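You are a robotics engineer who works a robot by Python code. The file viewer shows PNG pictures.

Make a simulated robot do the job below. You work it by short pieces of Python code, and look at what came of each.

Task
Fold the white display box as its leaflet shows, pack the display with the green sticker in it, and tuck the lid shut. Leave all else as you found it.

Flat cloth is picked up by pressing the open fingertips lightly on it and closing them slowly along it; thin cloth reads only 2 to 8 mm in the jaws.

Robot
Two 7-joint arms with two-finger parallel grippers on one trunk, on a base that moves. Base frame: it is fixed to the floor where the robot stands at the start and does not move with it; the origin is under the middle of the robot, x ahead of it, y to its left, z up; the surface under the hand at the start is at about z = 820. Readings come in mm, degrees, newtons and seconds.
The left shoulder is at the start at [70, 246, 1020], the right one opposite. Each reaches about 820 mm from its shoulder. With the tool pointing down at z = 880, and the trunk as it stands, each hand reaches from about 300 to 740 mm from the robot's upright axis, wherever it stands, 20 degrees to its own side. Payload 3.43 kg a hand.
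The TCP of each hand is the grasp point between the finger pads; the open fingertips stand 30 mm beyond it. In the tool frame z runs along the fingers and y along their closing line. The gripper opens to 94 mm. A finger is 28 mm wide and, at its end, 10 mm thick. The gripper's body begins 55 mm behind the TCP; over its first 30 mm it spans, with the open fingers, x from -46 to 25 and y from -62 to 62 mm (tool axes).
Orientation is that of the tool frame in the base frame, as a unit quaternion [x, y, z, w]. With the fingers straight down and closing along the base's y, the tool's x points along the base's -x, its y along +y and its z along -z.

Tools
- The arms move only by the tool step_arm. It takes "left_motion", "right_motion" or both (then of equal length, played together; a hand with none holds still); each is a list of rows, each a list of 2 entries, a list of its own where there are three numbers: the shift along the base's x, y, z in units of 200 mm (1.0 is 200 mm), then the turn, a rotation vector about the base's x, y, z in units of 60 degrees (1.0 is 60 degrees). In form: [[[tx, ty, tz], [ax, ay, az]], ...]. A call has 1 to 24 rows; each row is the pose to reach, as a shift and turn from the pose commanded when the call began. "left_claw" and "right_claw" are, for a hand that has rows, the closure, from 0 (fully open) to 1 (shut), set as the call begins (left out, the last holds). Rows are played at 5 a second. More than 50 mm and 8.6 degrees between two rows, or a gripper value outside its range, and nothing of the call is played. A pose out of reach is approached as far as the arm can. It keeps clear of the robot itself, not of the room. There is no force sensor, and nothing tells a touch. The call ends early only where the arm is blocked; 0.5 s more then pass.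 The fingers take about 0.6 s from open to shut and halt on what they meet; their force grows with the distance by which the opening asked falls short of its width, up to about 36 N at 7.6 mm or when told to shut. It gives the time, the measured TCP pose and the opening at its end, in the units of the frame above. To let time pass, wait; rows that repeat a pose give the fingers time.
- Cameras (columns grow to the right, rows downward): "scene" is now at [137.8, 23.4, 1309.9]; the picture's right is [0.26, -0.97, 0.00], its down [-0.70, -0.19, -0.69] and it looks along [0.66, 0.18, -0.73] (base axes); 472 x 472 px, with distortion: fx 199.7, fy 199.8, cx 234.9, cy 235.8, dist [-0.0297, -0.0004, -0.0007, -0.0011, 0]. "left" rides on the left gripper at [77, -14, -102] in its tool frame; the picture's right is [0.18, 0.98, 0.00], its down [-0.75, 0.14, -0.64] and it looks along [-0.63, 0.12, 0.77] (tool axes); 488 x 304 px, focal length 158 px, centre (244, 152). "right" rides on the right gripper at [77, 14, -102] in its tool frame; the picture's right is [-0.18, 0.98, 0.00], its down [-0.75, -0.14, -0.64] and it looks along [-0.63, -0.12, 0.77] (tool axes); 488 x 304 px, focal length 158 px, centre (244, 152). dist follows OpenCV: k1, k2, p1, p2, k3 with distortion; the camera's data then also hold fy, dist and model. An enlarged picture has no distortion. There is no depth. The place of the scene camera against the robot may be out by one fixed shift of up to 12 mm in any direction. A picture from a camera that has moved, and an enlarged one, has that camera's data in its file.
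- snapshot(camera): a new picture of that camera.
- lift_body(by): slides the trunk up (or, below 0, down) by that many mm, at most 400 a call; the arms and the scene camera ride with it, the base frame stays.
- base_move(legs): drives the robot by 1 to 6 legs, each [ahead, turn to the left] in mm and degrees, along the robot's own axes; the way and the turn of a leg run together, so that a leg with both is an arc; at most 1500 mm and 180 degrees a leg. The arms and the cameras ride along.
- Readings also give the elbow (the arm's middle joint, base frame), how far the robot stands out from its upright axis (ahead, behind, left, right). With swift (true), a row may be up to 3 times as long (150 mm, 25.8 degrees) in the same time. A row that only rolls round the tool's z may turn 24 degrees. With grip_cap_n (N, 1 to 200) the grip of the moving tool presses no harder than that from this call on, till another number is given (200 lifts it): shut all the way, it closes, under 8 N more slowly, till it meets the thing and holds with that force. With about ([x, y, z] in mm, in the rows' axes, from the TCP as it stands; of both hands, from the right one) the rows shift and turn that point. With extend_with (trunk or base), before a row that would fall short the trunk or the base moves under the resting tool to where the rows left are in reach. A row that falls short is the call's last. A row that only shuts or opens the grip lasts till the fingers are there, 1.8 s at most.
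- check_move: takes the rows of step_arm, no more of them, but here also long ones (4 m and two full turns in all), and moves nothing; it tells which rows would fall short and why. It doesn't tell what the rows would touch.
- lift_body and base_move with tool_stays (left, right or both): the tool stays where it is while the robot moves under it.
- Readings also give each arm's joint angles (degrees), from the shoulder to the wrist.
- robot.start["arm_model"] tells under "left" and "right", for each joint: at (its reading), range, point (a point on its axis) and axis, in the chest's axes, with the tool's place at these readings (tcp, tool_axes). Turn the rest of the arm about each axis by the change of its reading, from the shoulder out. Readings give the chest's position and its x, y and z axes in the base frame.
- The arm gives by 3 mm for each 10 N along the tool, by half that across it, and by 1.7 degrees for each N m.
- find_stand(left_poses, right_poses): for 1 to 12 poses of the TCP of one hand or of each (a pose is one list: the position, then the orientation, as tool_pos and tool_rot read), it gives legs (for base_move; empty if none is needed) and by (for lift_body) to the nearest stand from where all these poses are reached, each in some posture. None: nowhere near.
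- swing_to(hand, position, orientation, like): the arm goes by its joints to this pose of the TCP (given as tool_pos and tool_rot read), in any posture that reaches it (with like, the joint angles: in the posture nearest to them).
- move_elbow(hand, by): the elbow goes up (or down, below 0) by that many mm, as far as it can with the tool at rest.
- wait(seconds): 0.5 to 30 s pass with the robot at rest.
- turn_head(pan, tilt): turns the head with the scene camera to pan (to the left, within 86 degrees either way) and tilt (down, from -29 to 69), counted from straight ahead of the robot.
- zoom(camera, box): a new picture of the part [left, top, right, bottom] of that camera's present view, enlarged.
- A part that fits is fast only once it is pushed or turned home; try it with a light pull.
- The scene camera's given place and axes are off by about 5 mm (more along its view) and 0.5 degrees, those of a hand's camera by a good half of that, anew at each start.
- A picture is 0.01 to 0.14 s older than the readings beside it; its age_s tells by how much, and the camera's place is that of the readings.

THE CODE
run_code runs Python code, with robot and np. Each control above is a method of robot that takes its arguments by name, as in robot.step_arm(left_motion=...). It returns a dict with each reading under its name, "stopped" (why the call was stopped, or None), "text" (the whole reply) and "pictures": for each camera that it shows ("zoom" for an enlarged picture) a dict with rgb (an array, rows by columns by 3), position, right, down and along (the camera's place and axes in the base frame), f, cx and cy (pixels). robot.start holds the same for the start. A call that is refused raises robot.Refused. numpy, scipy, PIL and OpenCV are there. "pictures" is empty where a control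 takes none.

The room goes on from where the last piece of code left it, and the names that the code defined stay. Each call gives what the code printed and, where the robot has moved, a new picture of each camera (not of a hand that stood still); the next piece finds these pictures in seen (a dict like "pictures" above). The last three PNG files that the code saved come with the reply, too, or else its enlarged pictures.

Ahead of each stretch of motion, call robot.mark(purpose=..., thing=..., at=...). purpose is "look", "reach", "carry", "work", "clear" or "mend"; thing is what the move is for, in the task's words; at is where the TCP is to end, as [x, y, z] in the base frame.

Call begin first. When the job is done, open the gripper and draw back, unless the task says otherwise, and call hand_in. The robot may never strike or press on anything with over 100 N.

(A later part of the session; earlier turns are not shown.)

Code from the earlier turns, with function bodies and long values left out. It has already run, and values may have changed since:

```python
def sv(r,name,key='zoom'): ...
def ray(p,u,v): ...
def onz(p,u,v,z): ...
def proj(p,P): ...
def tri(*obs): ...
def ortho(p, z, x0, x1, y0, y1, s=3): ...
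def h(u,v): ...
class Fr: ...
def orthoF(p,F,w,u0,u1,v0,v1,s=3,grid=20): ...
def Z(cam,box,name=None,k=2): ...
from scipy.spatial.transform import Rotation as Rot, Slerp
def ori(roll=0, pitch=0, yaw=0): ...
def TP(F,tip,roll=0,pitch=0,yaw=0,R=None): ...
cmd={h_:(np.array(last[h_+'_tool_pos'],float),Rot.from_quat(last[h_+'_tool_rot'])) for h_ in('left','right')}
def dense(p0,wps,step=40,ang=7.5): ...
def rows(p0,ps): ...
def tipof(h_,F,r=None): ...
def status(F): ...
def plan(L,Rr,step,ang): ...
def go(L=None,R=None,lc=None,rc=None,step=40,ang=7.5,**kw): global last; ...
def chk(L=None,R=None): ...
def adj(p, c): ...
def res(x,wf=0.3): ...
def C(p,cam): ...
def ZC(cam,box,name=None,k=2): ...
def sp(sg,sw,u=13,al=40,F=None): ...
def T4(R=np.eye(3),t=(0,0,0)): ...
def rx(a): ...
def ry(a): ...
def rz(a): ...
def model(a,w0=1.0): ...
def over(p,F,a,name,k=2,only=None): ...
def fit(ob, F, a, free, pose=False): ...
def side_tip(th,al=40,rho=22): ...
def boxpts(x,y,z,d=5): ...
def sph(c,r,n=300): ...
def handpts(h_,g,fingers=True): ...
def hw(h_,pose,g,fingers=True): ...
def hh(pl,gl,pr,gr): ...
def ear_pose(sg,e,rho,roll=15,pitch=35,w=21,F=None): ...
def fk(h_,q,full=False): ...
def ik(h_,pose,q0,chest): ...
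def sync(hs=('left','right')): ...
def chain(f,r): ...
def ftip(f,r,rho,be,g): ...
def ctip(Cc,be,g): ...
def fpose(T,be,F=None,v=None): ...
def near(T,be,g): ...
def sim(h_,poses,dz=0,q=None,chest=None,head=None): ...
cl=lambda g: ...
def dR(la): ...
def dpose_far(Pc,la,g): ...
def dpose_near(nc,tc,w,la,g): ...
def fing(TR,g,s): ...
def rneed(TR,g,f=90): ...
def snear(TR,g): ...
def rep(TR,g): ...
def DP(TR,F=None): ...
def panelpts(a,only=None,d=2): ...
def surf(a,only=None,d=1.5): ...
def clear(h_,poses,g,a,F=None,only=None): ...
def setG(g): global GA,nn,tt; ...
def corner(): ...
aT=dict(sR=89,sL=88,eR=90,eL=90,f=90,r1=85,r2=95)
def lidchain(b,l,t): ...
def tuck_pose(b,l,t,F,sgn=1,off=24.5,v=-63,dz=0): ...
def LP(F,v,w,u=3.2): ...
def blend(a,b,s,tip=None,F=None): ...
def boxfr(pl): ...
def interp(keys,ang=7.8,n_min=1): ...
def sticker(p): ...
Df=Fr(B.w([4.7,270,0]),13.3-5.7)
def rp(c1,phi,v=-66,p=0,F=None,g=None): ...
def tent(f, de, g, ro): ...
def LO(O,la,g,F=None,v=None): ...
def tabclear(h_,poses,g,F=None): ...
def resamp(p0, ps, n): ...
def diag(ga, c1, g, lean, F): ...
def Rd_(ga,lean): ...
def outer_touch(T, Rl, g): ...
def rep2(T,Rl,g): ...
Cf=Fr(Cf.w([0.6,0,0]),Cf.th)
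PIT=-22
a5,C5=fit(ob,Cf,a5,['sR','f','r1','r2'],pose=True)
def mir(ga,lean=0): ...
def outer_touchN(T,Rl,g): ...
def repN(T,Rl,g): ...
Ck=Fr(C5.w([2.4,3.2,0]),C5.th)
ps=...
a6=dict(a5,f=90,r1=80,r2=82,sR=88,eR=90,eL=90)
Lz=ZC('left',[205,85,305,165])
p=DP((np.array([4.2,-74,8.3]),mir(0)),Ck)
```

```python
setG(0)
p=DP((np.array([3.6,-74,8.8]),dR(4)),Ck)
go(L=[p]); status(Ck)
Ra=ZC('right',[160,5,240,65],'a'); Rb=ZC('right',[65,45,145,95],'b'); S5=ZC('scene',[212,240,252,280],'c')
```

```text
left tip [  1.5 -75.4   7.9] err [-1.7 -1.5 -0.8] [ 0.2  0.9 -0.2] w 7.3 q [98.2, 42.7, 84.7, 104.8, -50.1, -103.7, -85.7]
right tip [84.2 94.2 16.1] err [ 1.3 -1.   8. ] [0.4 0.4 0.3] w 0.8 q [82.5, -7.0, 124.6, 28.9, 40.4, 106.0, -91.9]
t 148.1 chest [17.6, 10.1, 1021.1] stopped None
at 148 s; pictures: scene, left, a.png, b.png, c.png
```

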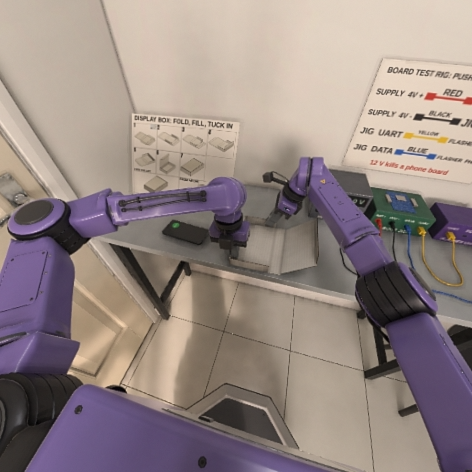

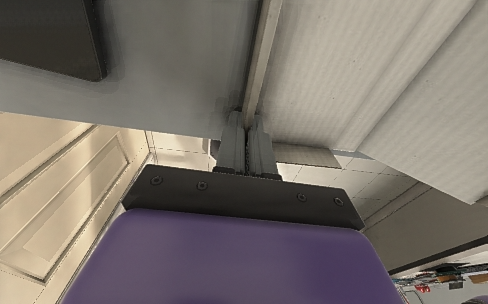

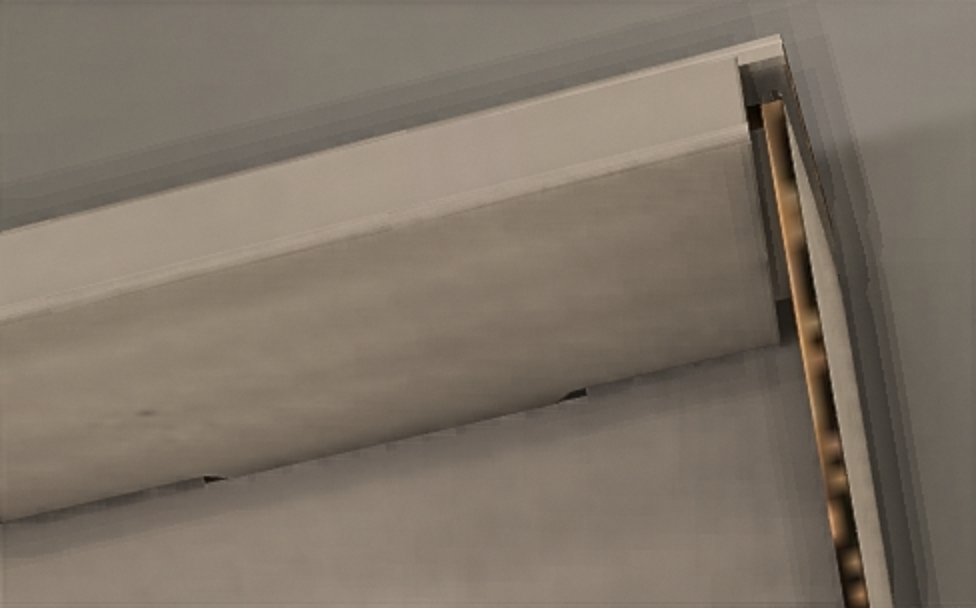

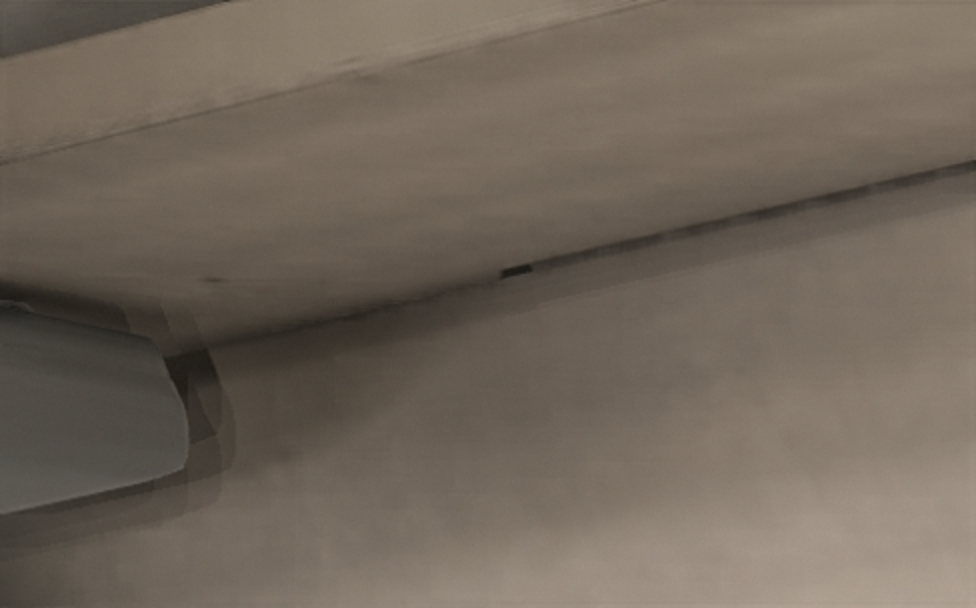

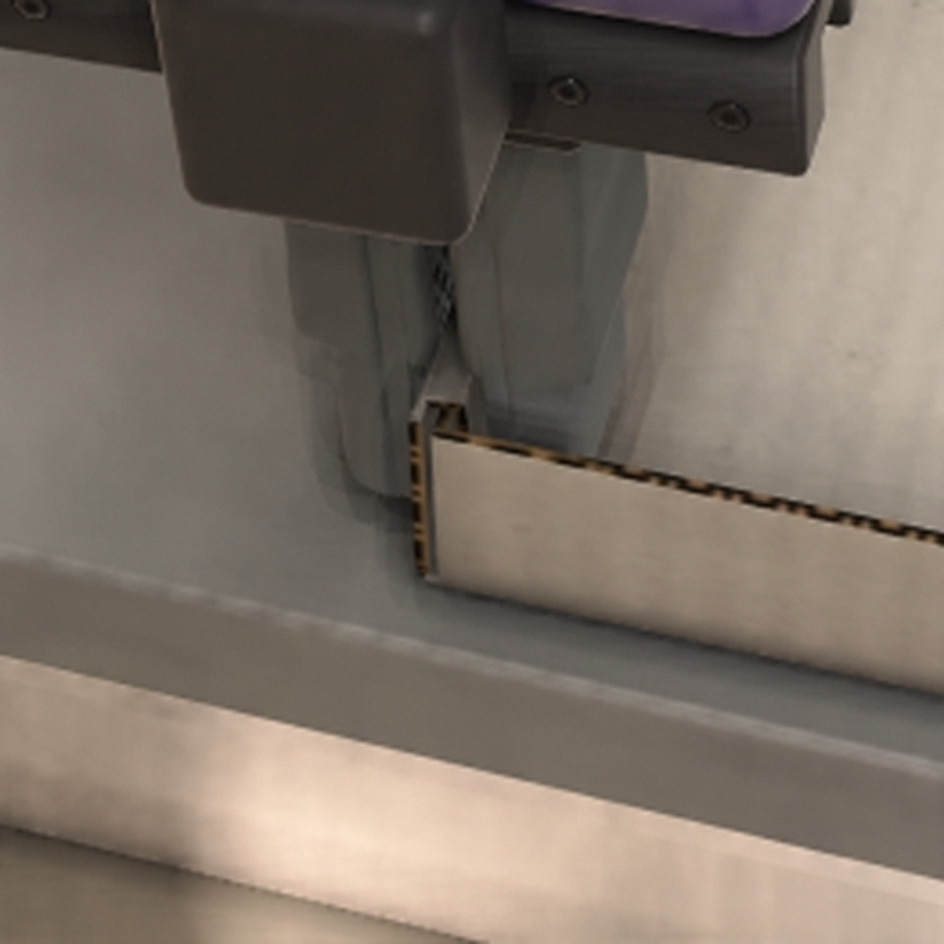

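```python
for nm,q,w in (('outer top outer',(779,35),33.3),('outer top inner',(783,55),32.6),('ridge root',(737,59),34),('ridge end',(747,122),35.4),('inner top',(749,140),34.2),('side front',(770,103),32.8),('inner bottom',(777,343),3.7),('slot rear',(586,395),1.4),('tab bottom',(553,403),1.4),('outer bottom',(833,228),0.3)):
    print(nm,C5.l(onz(Ra,*h(*q),821+w)).round(2))
print(C5.l(Ra['position']))
Z('right',[212,8,240,36],'a')
```

```text
outer top outer [ 3.79 98.3  33.3 ]
outer top inner [ 4.61 98.3  32.6 ]
ridge root [ 4.85 95.25 34.  ]
ridge end [ 9.08 95.32 35.4 ]
inner top [ 9.57 95.13 34.2 ]
side front [ 7.18 96.88 32.8 ]
inner bottom [11.03 91.7   3.7 ]
slot rear [10.79 73.61  1.4 ]
tab bottom [10.81 70.48  1.4 ]
outer bottom [ 2.37 97.95  0.3 ]
[ 67.77177412 107.42505141 166.38172671]
at 148 s; pictures: a.png
```

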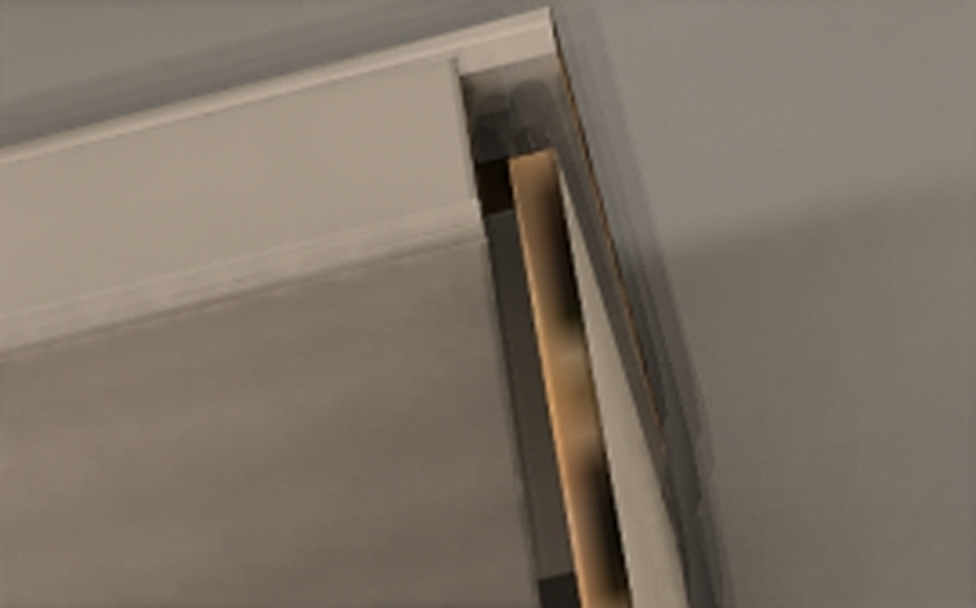

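```python
ps=[DP((np.array([3.8,-74.5,8]),dR(0)),Ck),DP((np.array([3.2,-75,6.5]),dR(-4.5)),Ck)]
go(L=ps); status(Ck)
Ra=ZC('right',[160,5,240,65],'a'); Rb=ZC('right',[65,45,145,95],'b'); S5=ZC('scene',[212,240,252,280],'c')
```

```text
left tip [  1.4 -76.4   7.6] err [-1.9 -1.5  1.1] [ 0.1 -0.2  0.2] w 6.8 q [100.9, 37.8, 81.8, 102.9, -48.1, -110.2, -79.8]
right tip [84.  93.7 16.1] err [ 1.1 -1.4  8. ] [0.5 0.4 0.4] w 0.8 q [82.7, -7.1, 124.5, 28.8, 40.4, 106.2, -92.1]
t 149.0 chest [17.3, 9.8, 1020.0] stopped None
at 149 s; pictures: scene, left, a.png, b.png, c.png
```

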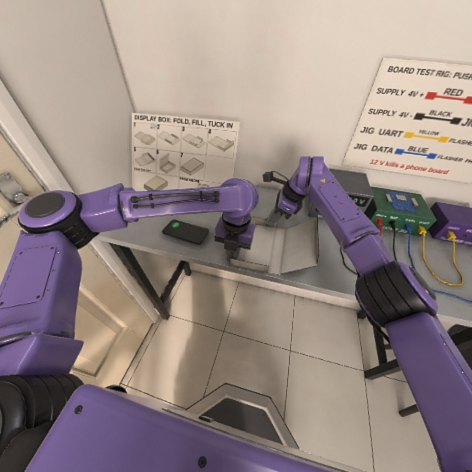

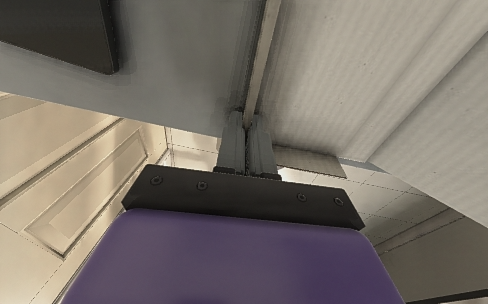

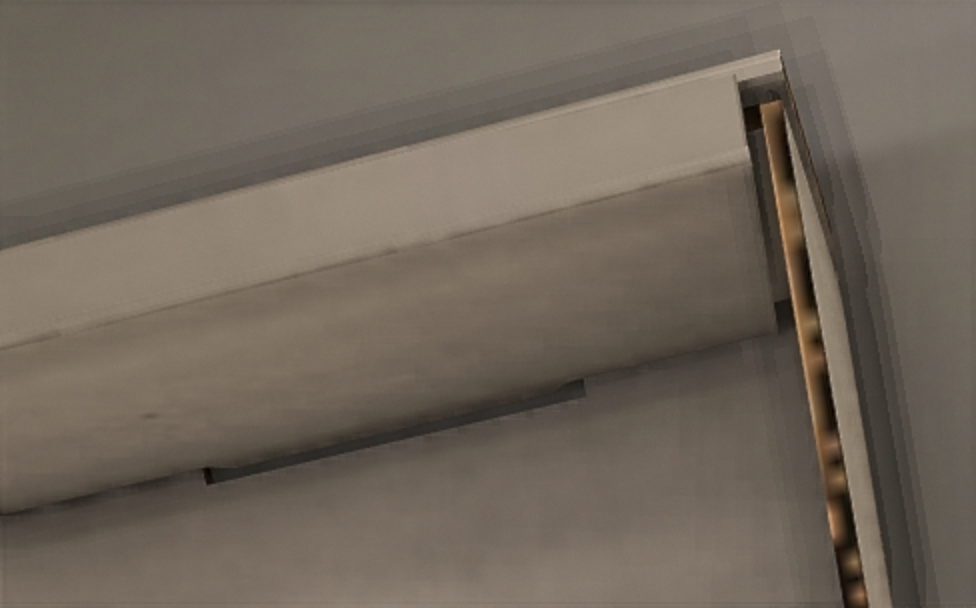

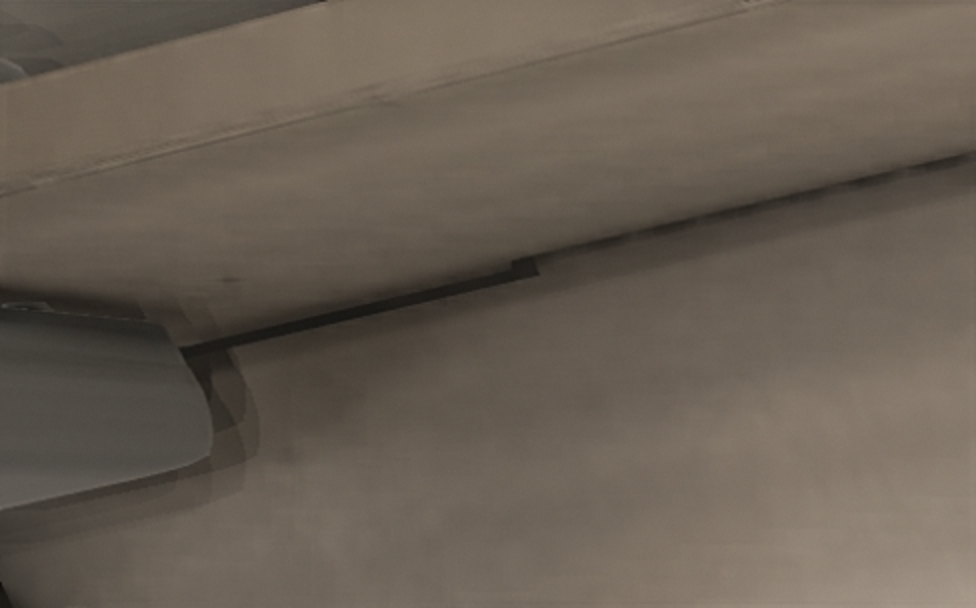

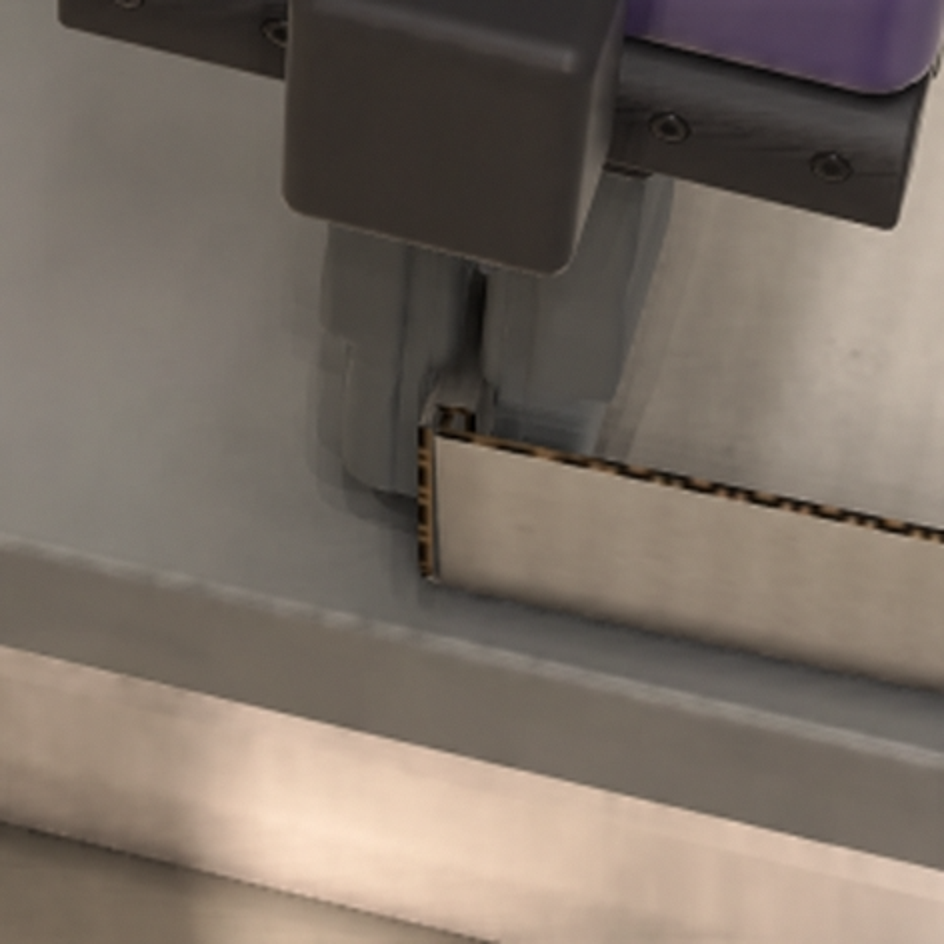

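```python
ps=[DP((np.array([3.2,-75,w]),dR(-4)),Ck) for w in (1,-4,-8)]
robot.mark(purpose='work',thing='tabs of the inner front wall',at=ps[-1][0].tolist())
go(L=ps,lc=1,grip_cap_n=20); status(Ck)
Ra=ZC('right',[160,5,240,65],'a'); Rb=ZC('right',[65,45,145,95],'b'); S5=ZC('scene',[212,240,252,280],'c')
```

```text
left tip [  1.7 -76.4   7.3] err [-1.8 -1.6 15.3] [ 0.5 -0.7  0. ] w 6.0 q [100.5, 38.2, 82.0, 102.9, -48.9, -109.1, -80.8]
right tip [84.4 91.5 16. ] err [ 1.4 -3.8  7.9] [0.7 0.3 0.4] w 0.8 q [82.6, -7.2, 124.6, 28.5, 40.4, 105.8, -92.2]
t 149.9 chest [14.2, 10.0, 1020.0] stopped None
at 150 s; pictures: scene, a.png, b.png, c.png
```

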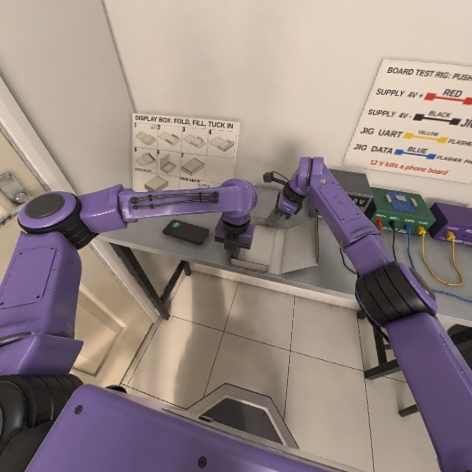

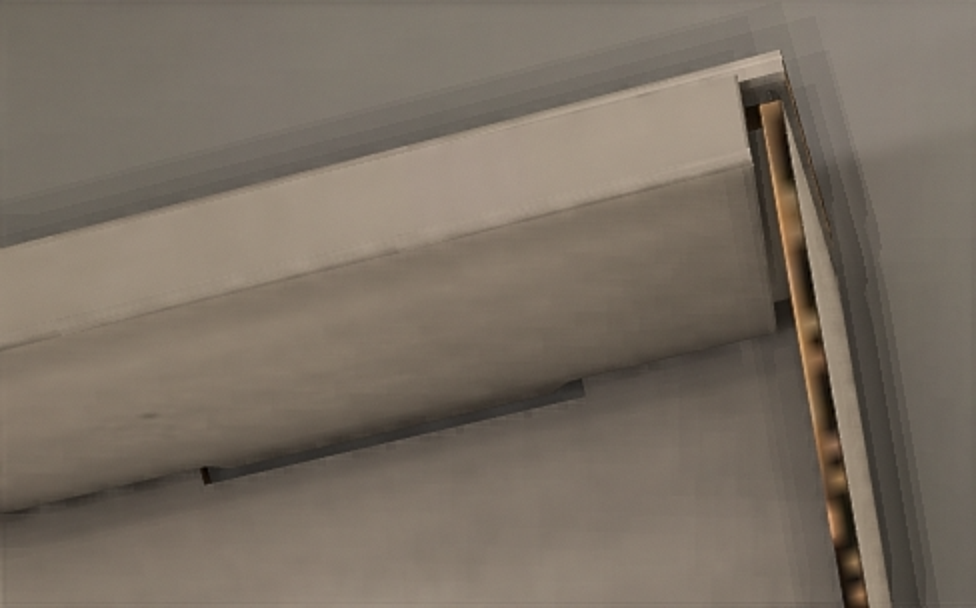

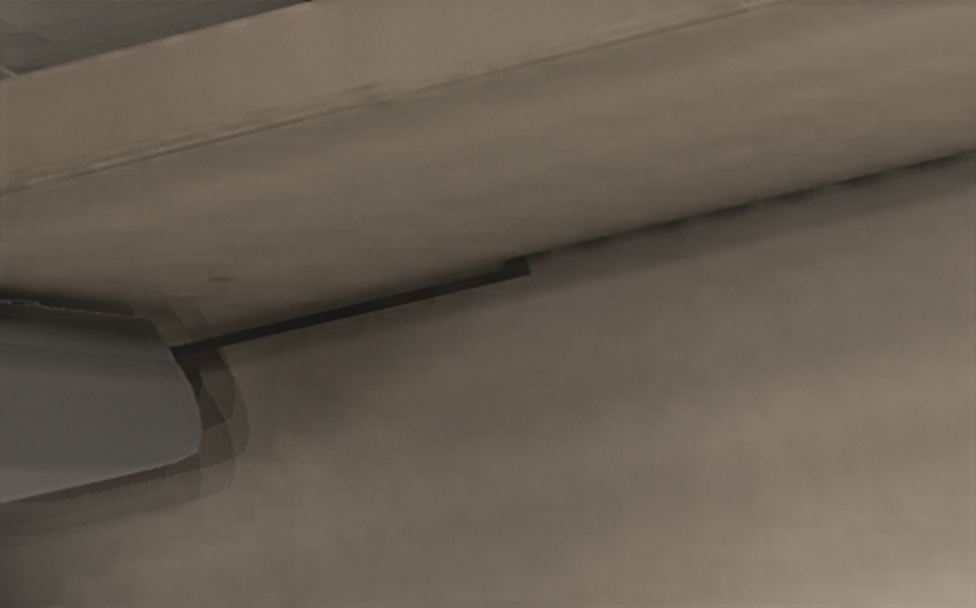

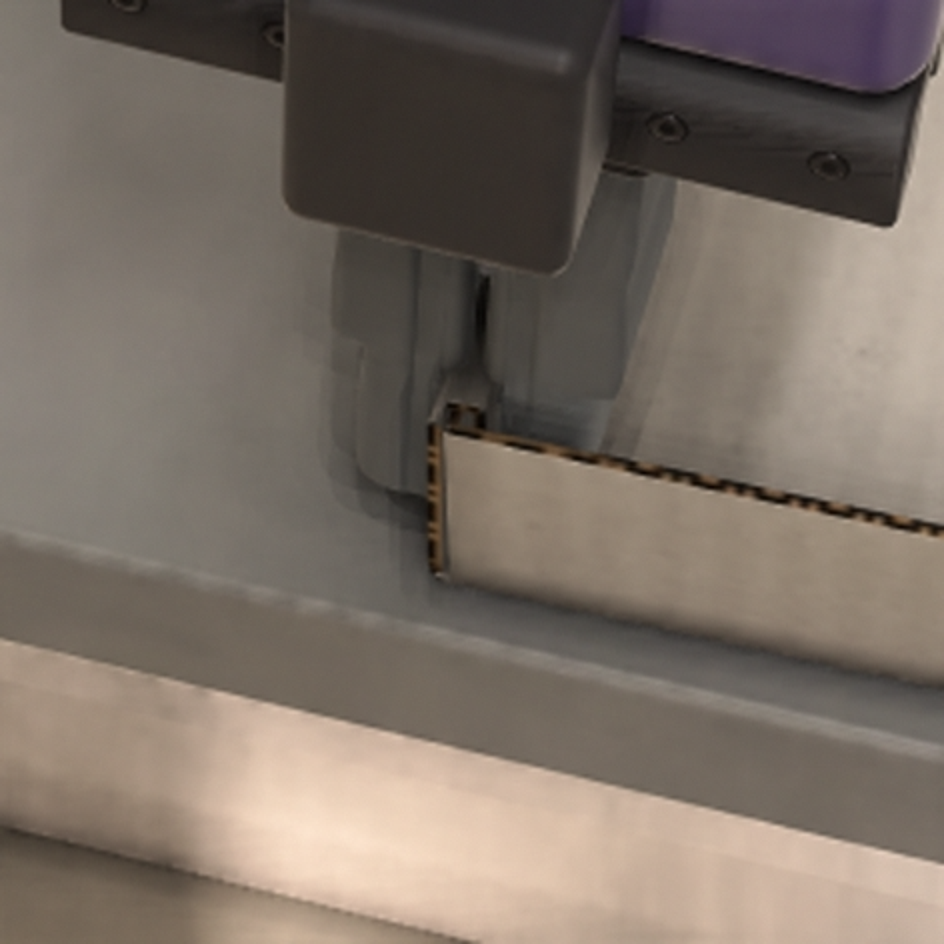

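```python
ps=[DP((np.array([u,-75,w]),dR(la)),Ck) for u,w,la in ((2.6,-3,-8),(1.6,-1,-12))]
print(hh(ps[-1],8,cmd['right'],1))
go(L=ps,lc=1,grip_cap_n=200); status(Ck)
Ra=ZC('right',[160,5,240,65],'a'); Rb=ZC('right',[65,45,145,95],'b'); S5=ZC('scene',[212,240,252,280],'c')
```

```text
67.0
left tip [ -0.5 -76.3   6.4] err [-2.8 -1.4  7.6] [ 0.3 -1.3  0.1] w 9.3 q [103.8, 33.1, 77.7, 100.8, -46.3, -114.1, -76.2]
right tip [84.6 91.3 15.9] err [ 1.7 -4.   7.8] [0.7 0.3 0.4] w 0.8 q [82.5, -7.0, 124.6, 29.0, 40.4, 105.9, -92.0]
t 151.1 chest [14.7, 10.1, 1019.5] stopped None
at 151 s; pictures: scene, left, a.png, b.png, c.png
```

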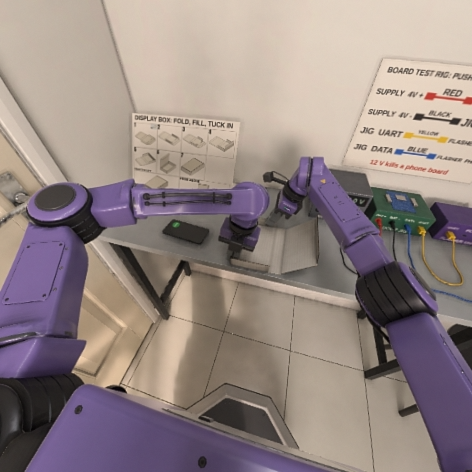

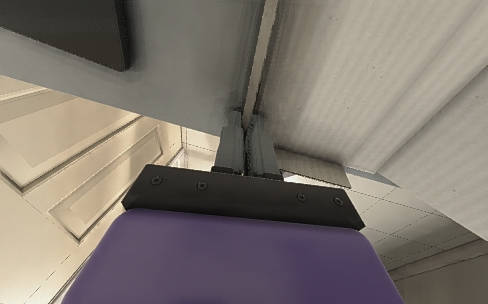

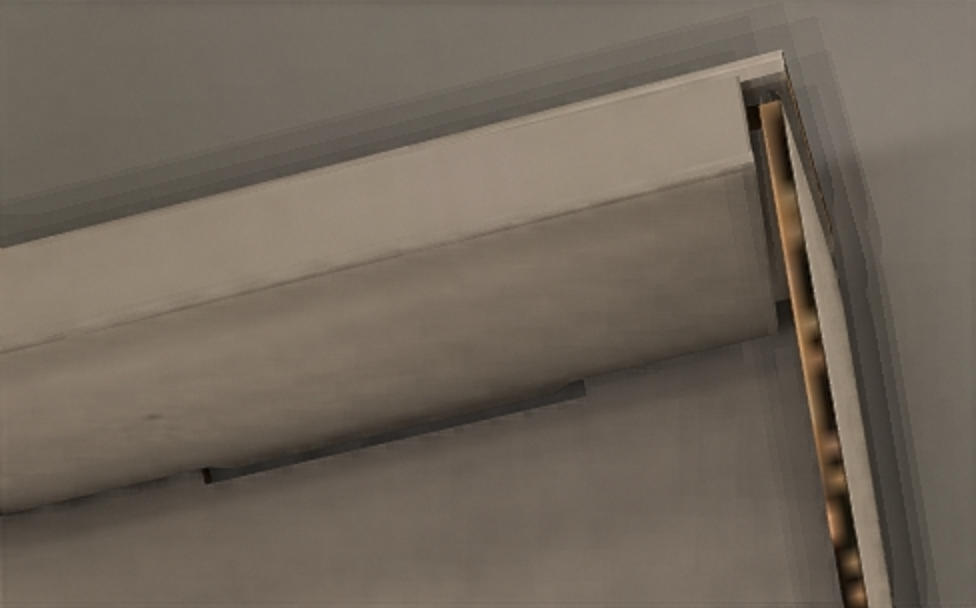

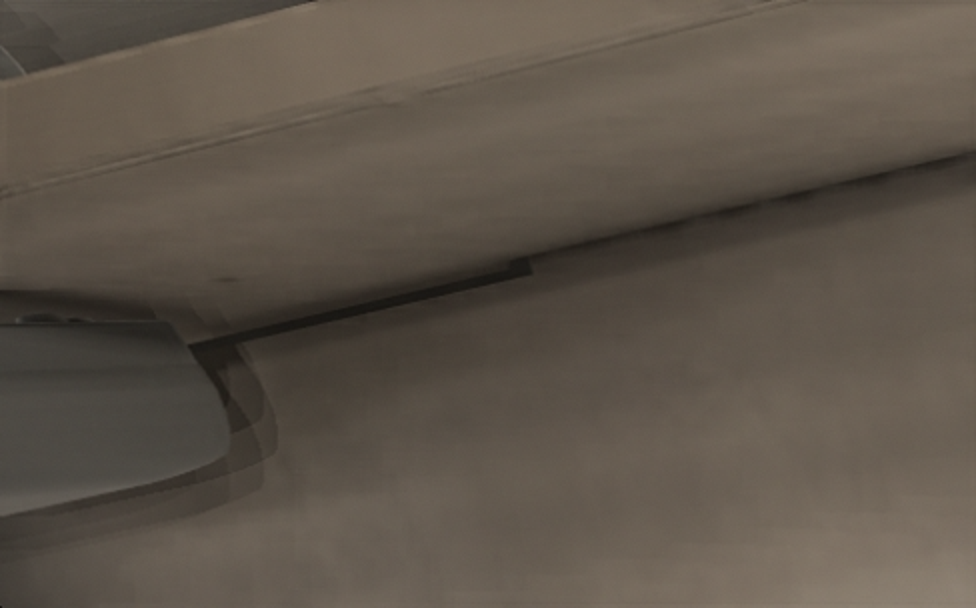

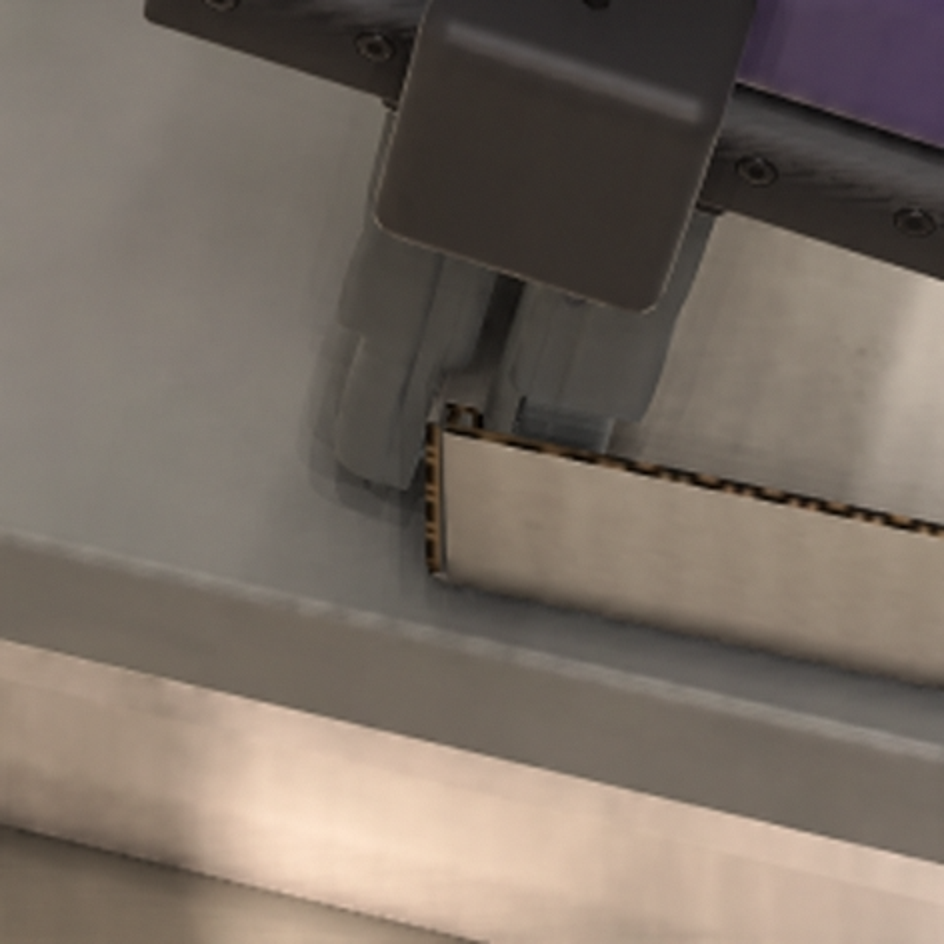

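```python
p=DP((np.array([1.2,-75,6.3]),dR(-12)),Ck)
go(L=[p]); status(Ck)
ps=[p,DP((np.array([2.6,-75,7.5]),dR(-6)),Ck),DP((np.array([4.0,-74,9]),dR(0)),Ck)]
go(L=ps,lc=cl(17)); status(Ck)
Ra=ZC('right',[160,5,240,65],'a'); Rb=ZC('right',[65,45,145,95],'b'); S5=ZC('scene',[212,240,252,280],'c')
```

```text
left tip [  1.9 -77.5   7.4] err [ 0.1 -2.6  1.3] [ 0.1 -1.   0.3] w 9.4 q [103.5, 33.1, 78.3, 101.0, -46.0, -115.0, -75.1]
right tip [84.6 91.3 15.9] err [ 1.7 -3.9  7.8] [0.4 0.5 0.6] w 0.8 q [82.6, -6.9, 124.6, 29.2, 40.5, 106.3, -92.2]
t 151.7 chest [16.2, 9.2, 1018.5] stopped None
left tip [  2.7 -75.8   8.3] err [-0.9 -1.8 -0.7] [-0.   0.6 -0.1] w 17.3 q [99.9, 40.0, 83.3, 103.6, -48.7, -107.2, -82.8]
right tip [84.3 91.7 15.9] err [ 1.4 -3.5  7.8] [0.3 0.4 0.1] w 0.8 q [82.7, -7.0, 124.5, 28.9, 40.4, 106.3, -91.7]
t 153.1 chest [16.7, 9.1, 1018.7] stopped None
at 153 s; pictures: scene, left, a.png, b.png, c.png
```

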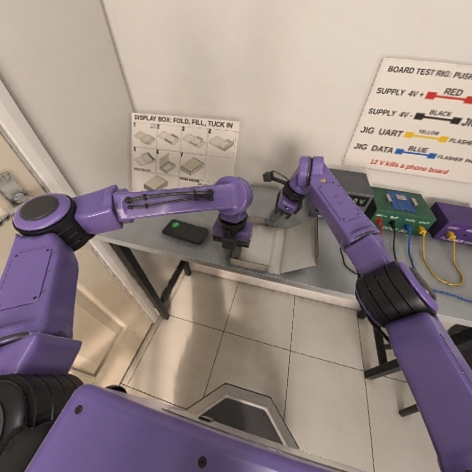

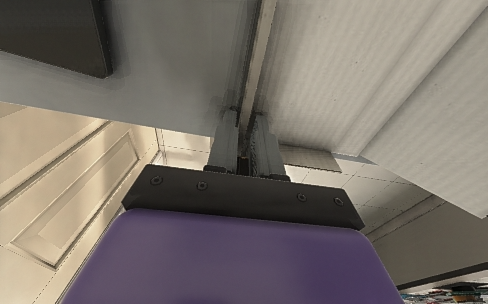

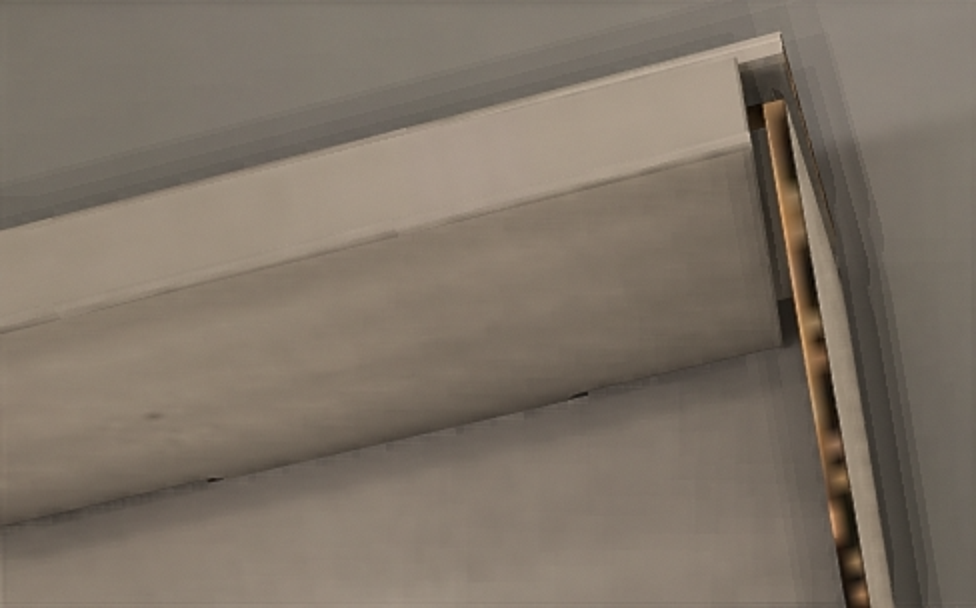

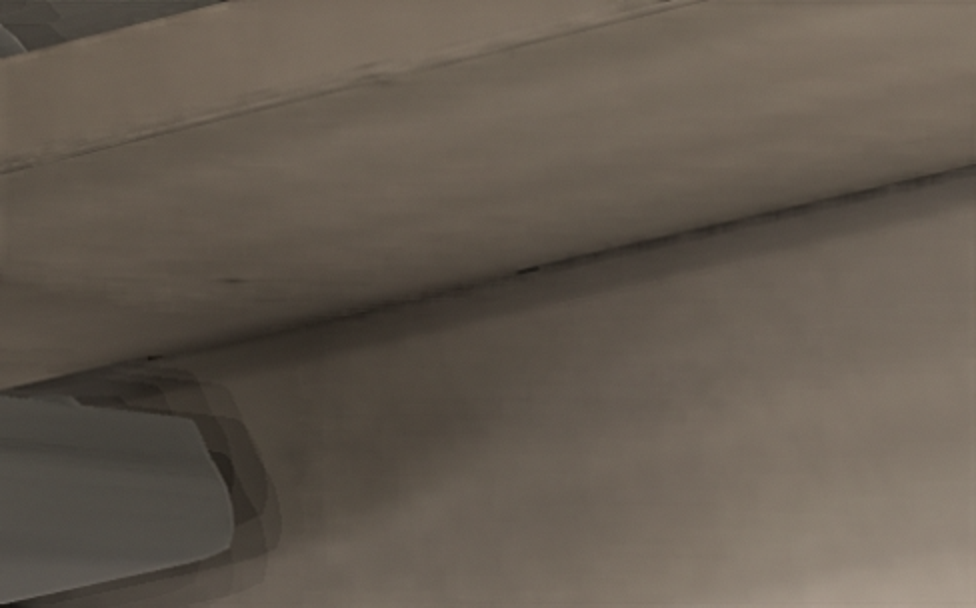

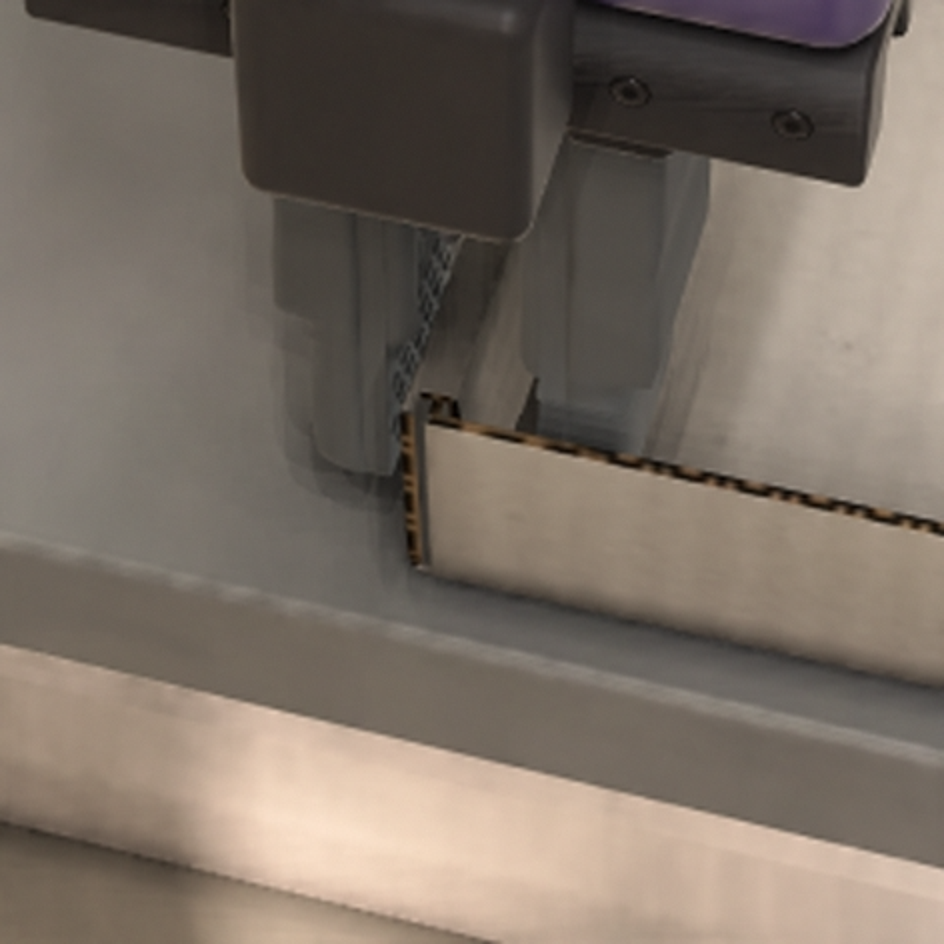

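```python
robot.mark(purpose='clear',thing='far side wall of the box',at=cmd['right'][0].tolist())
RU=TP(Cf,[85,99.5,13.5],0,PIT)
go(R=[RU]); 
go(R=[RU],rc=cl(20)); status(Ck)
Ra1=ZC('right',[160,5,240,65],'a')
last=robot.wait(seconds=4)
Ra2=ZC('right',[160,5,240,65],'b'); S5=ZC('scene',[212,240,252,280],'c')
```

```text
left tip [  1.5 -74.1   9.1] err [-2.3 -0.   0.1] [-0.1  0.5 -0.1] w 17.3 q [99.9, 40.1, 83.3, 103.6, -48.6, -107.2, -82.8]
right tip [84.5 94.1 16. ] err [ 1.5 -1.   2.5] [ 0.1  0.2 -0.1] w 20.0 q [83.2, -7.7, 124.5, 27.7, 40.5, 106.3, -91.9]
t 154.3 chest [18.8, 10.6, 1020.4] stopped None
at 158 s; pictures: scene, right, a.png, b.png, c.png
```

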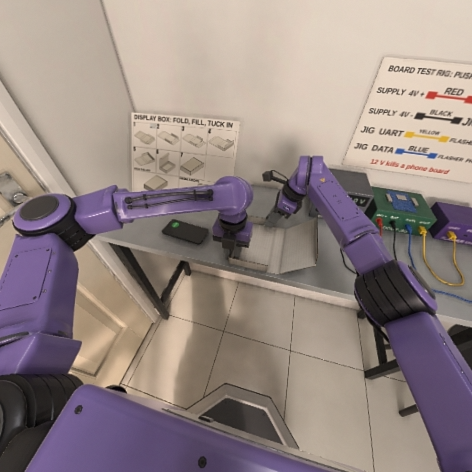

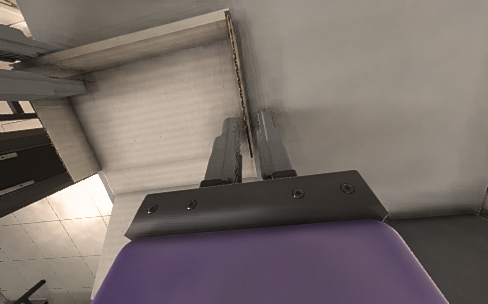

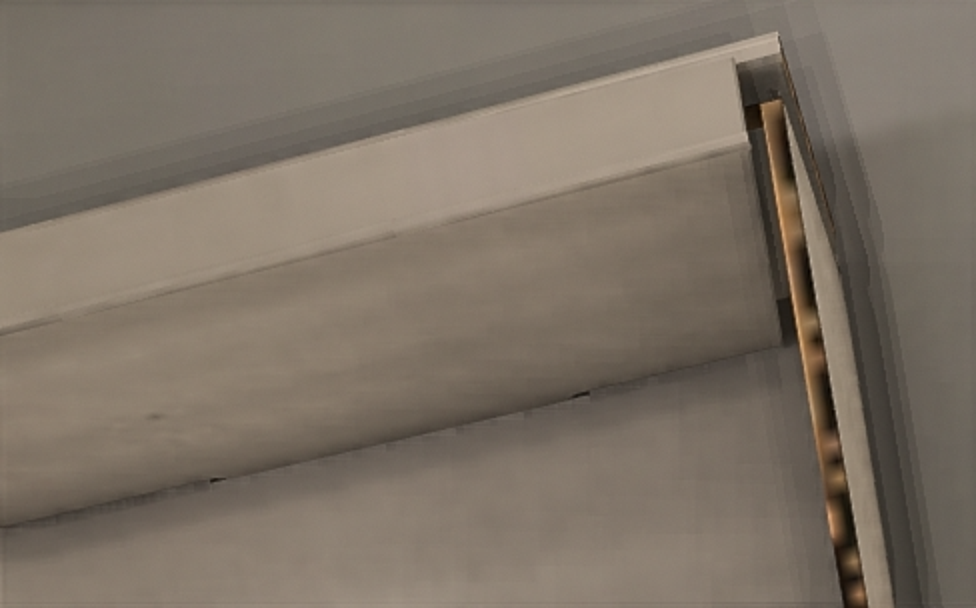

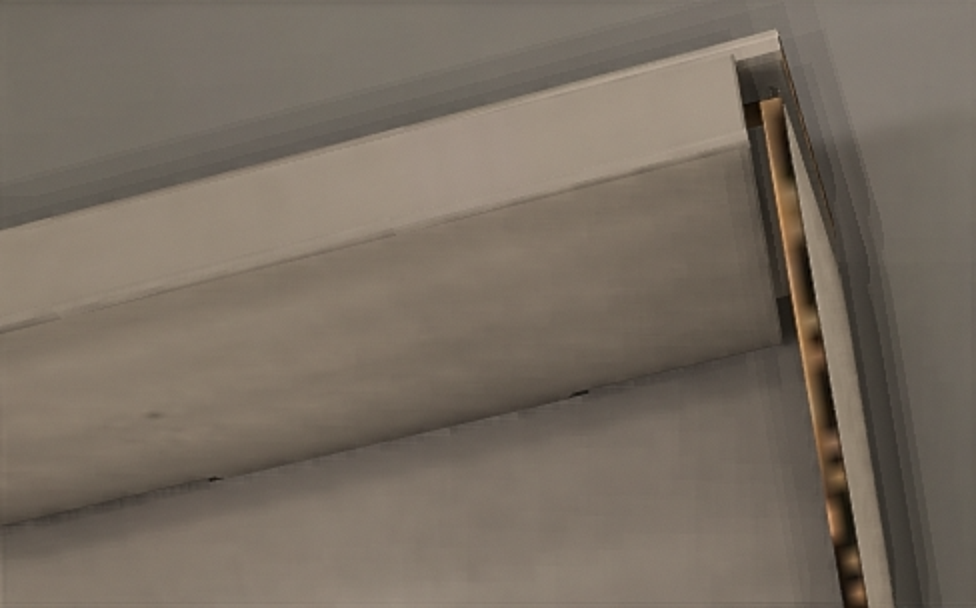

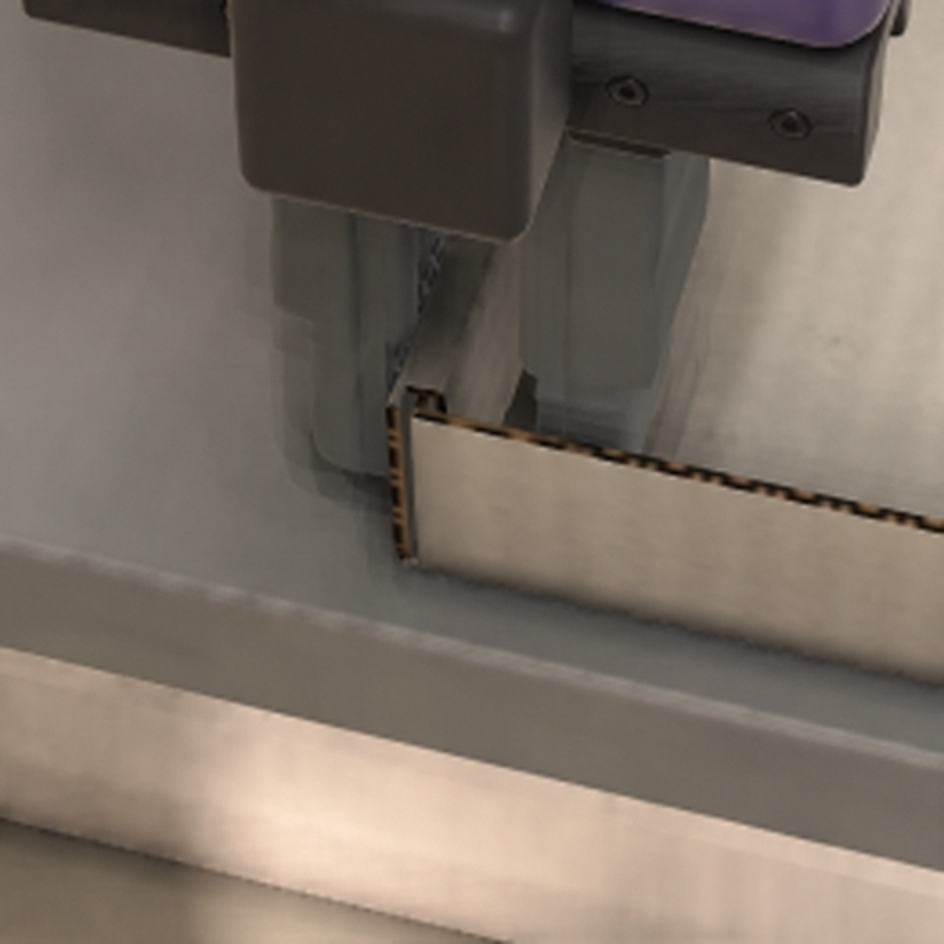

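```python
S7=ZC('scene',[195,195,335,335]); aO=dict(aT,b=0,l=44,t=56,f=88.5,r1=86,r2=91,sR=88.5,sL=88.5)
Cf=Fr(C5.w([0.3,2.5,0]),C5.th); over(S7,Cf,aO,'a')
RE=rp((208,31),0,-66); sl=Slerp([0,1],Rot.concatenate([cmd['right'][1],RE[1]]))
def RT(t,s): return TP(Cf,t,R=Cf.R.T@sl(s).as_matrix())
Rw=[RT([92,97,35],0),RT([102,88,60],0.06),RT([135,30,100],0.3),RT([185,-45,135],0.58),RT([240,-80,125],0.82),rp((236,75),0,-72),rp((228,42),0,-66),RE]
Rd=dense(cmd['right'],Rw,45,8.2)
print(len(Rd),clear('right',Rd,56,aO,Cf),tabclear('right',Rd,56))
Lw=[DP((np.array([4.0,-74,28]),dR(0)),Ck),DP((np.array([2.0,-72,48]),mir(5)),Ck),TP(Df,[-5,-70,55],0,0,-125),TP(Df,[0,-10,42],0,0,-94),TP(Df,[0,0,26],0,0,-90)]
Ld=resamp(cmd['left'],dense(cmd['left'],Lw,40,7.8),len(Rd))
print(clear('left',Ld,86,aO,Cf),[hh(a,86,b,56) for a,b in zip(Ld,Rd)])
chk(L=Ld,R=Rd); sim('right',Rd[::3]+[RE]);
```

```text
20 [25.0, 34.0, 41.0, 52.0, 51.0, 51.0, 42.0, 29.0, 20.0, 19.0, 17.0, 10.0, 17.0, 32.0, 21.0, 1.0, 1.0, 8.0, 11.0, 5.0] [30.0, 53.0, 60.0, 69.0, 78.0, 85.0, 88.0, 93.0, 98.0, 104.0, 110.0, 107.0, 105.0, 104.0, 103.0, 89.0, 75.0, 61.0, 28.0, 17.0]
[7.0, 9.0, 19.0, 26.0, 22.0, 16.0, 17.0, 18.0, 24.0, 34.0, 47.0, 60.0, 72.0, 84.0, 97.0, 109.0, 123.0, 136.0, 147.0, 152.0] [np.float64(84.0), np.float64(68.0), np.float64(47.0), np.float64(40.0), np.float64(21.0), np.float64(17.0), np.float64(30.0), np.float64(60.0), np.float64(89.0), np.float64(125.0), np.float64(163.0), np.float64(193.0), np.float64(224.0), np.float64(255.0), np.float64(285.0), np.float64(308.0), np.float64(332.0), np.float64(354.0), np.float64(357.0), np.float64(343.0)]
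right hand would fall short: row 16, 17, 18 (row 16: joint 4 at its end (1 is at the shoulder); short by 9.0 mm and 3.0 degrees; another posture of the arm reaches the last pose; with extend_with the robot looks for a place from which the rows are in reach)
[ 85.  -7. 124.  28.  41. 109. -93.] 0.0 elb [ 355. -188.   -8.] wr [655. -45.  40.]
[ 86.   8. 113.  65.  32. 117. -89.] 0.0 elb [ 360. -261.   -8.] wr [571. -20.  93.]
[ 93.  18. 103.  90.  24. 121. -89.] 0.0 elb [ 354. -307.   21.] wr [475.  -5. 103.]
[102.  25.  93. 112.  16. 125. -91.] 0.0 elb [ 338. -342.   58.] wr [381. -11.  87.]
[111.  32.  80. 131.   2. 126. -93.] 0.0 elb [ 316. -375.   88.] wr [307. -43.  35.]
[120.  34.  55. 144. -23. 124. -91.] 0.9 elb [ 297. -388.  113.] wr [267. -96. -50.]
[116.  23.  33. 138. -51. 132. -88.] 0.0 elb [ 327. -344.   97.] wr [ 272. -131. -157.]
[113.  18.  35. 135. -51. 135. -90.] 0.0 elb [ 338. -320.   86.] wr [ 273. -111. -168.]
at 158 s; pictures: scene, a.png
```

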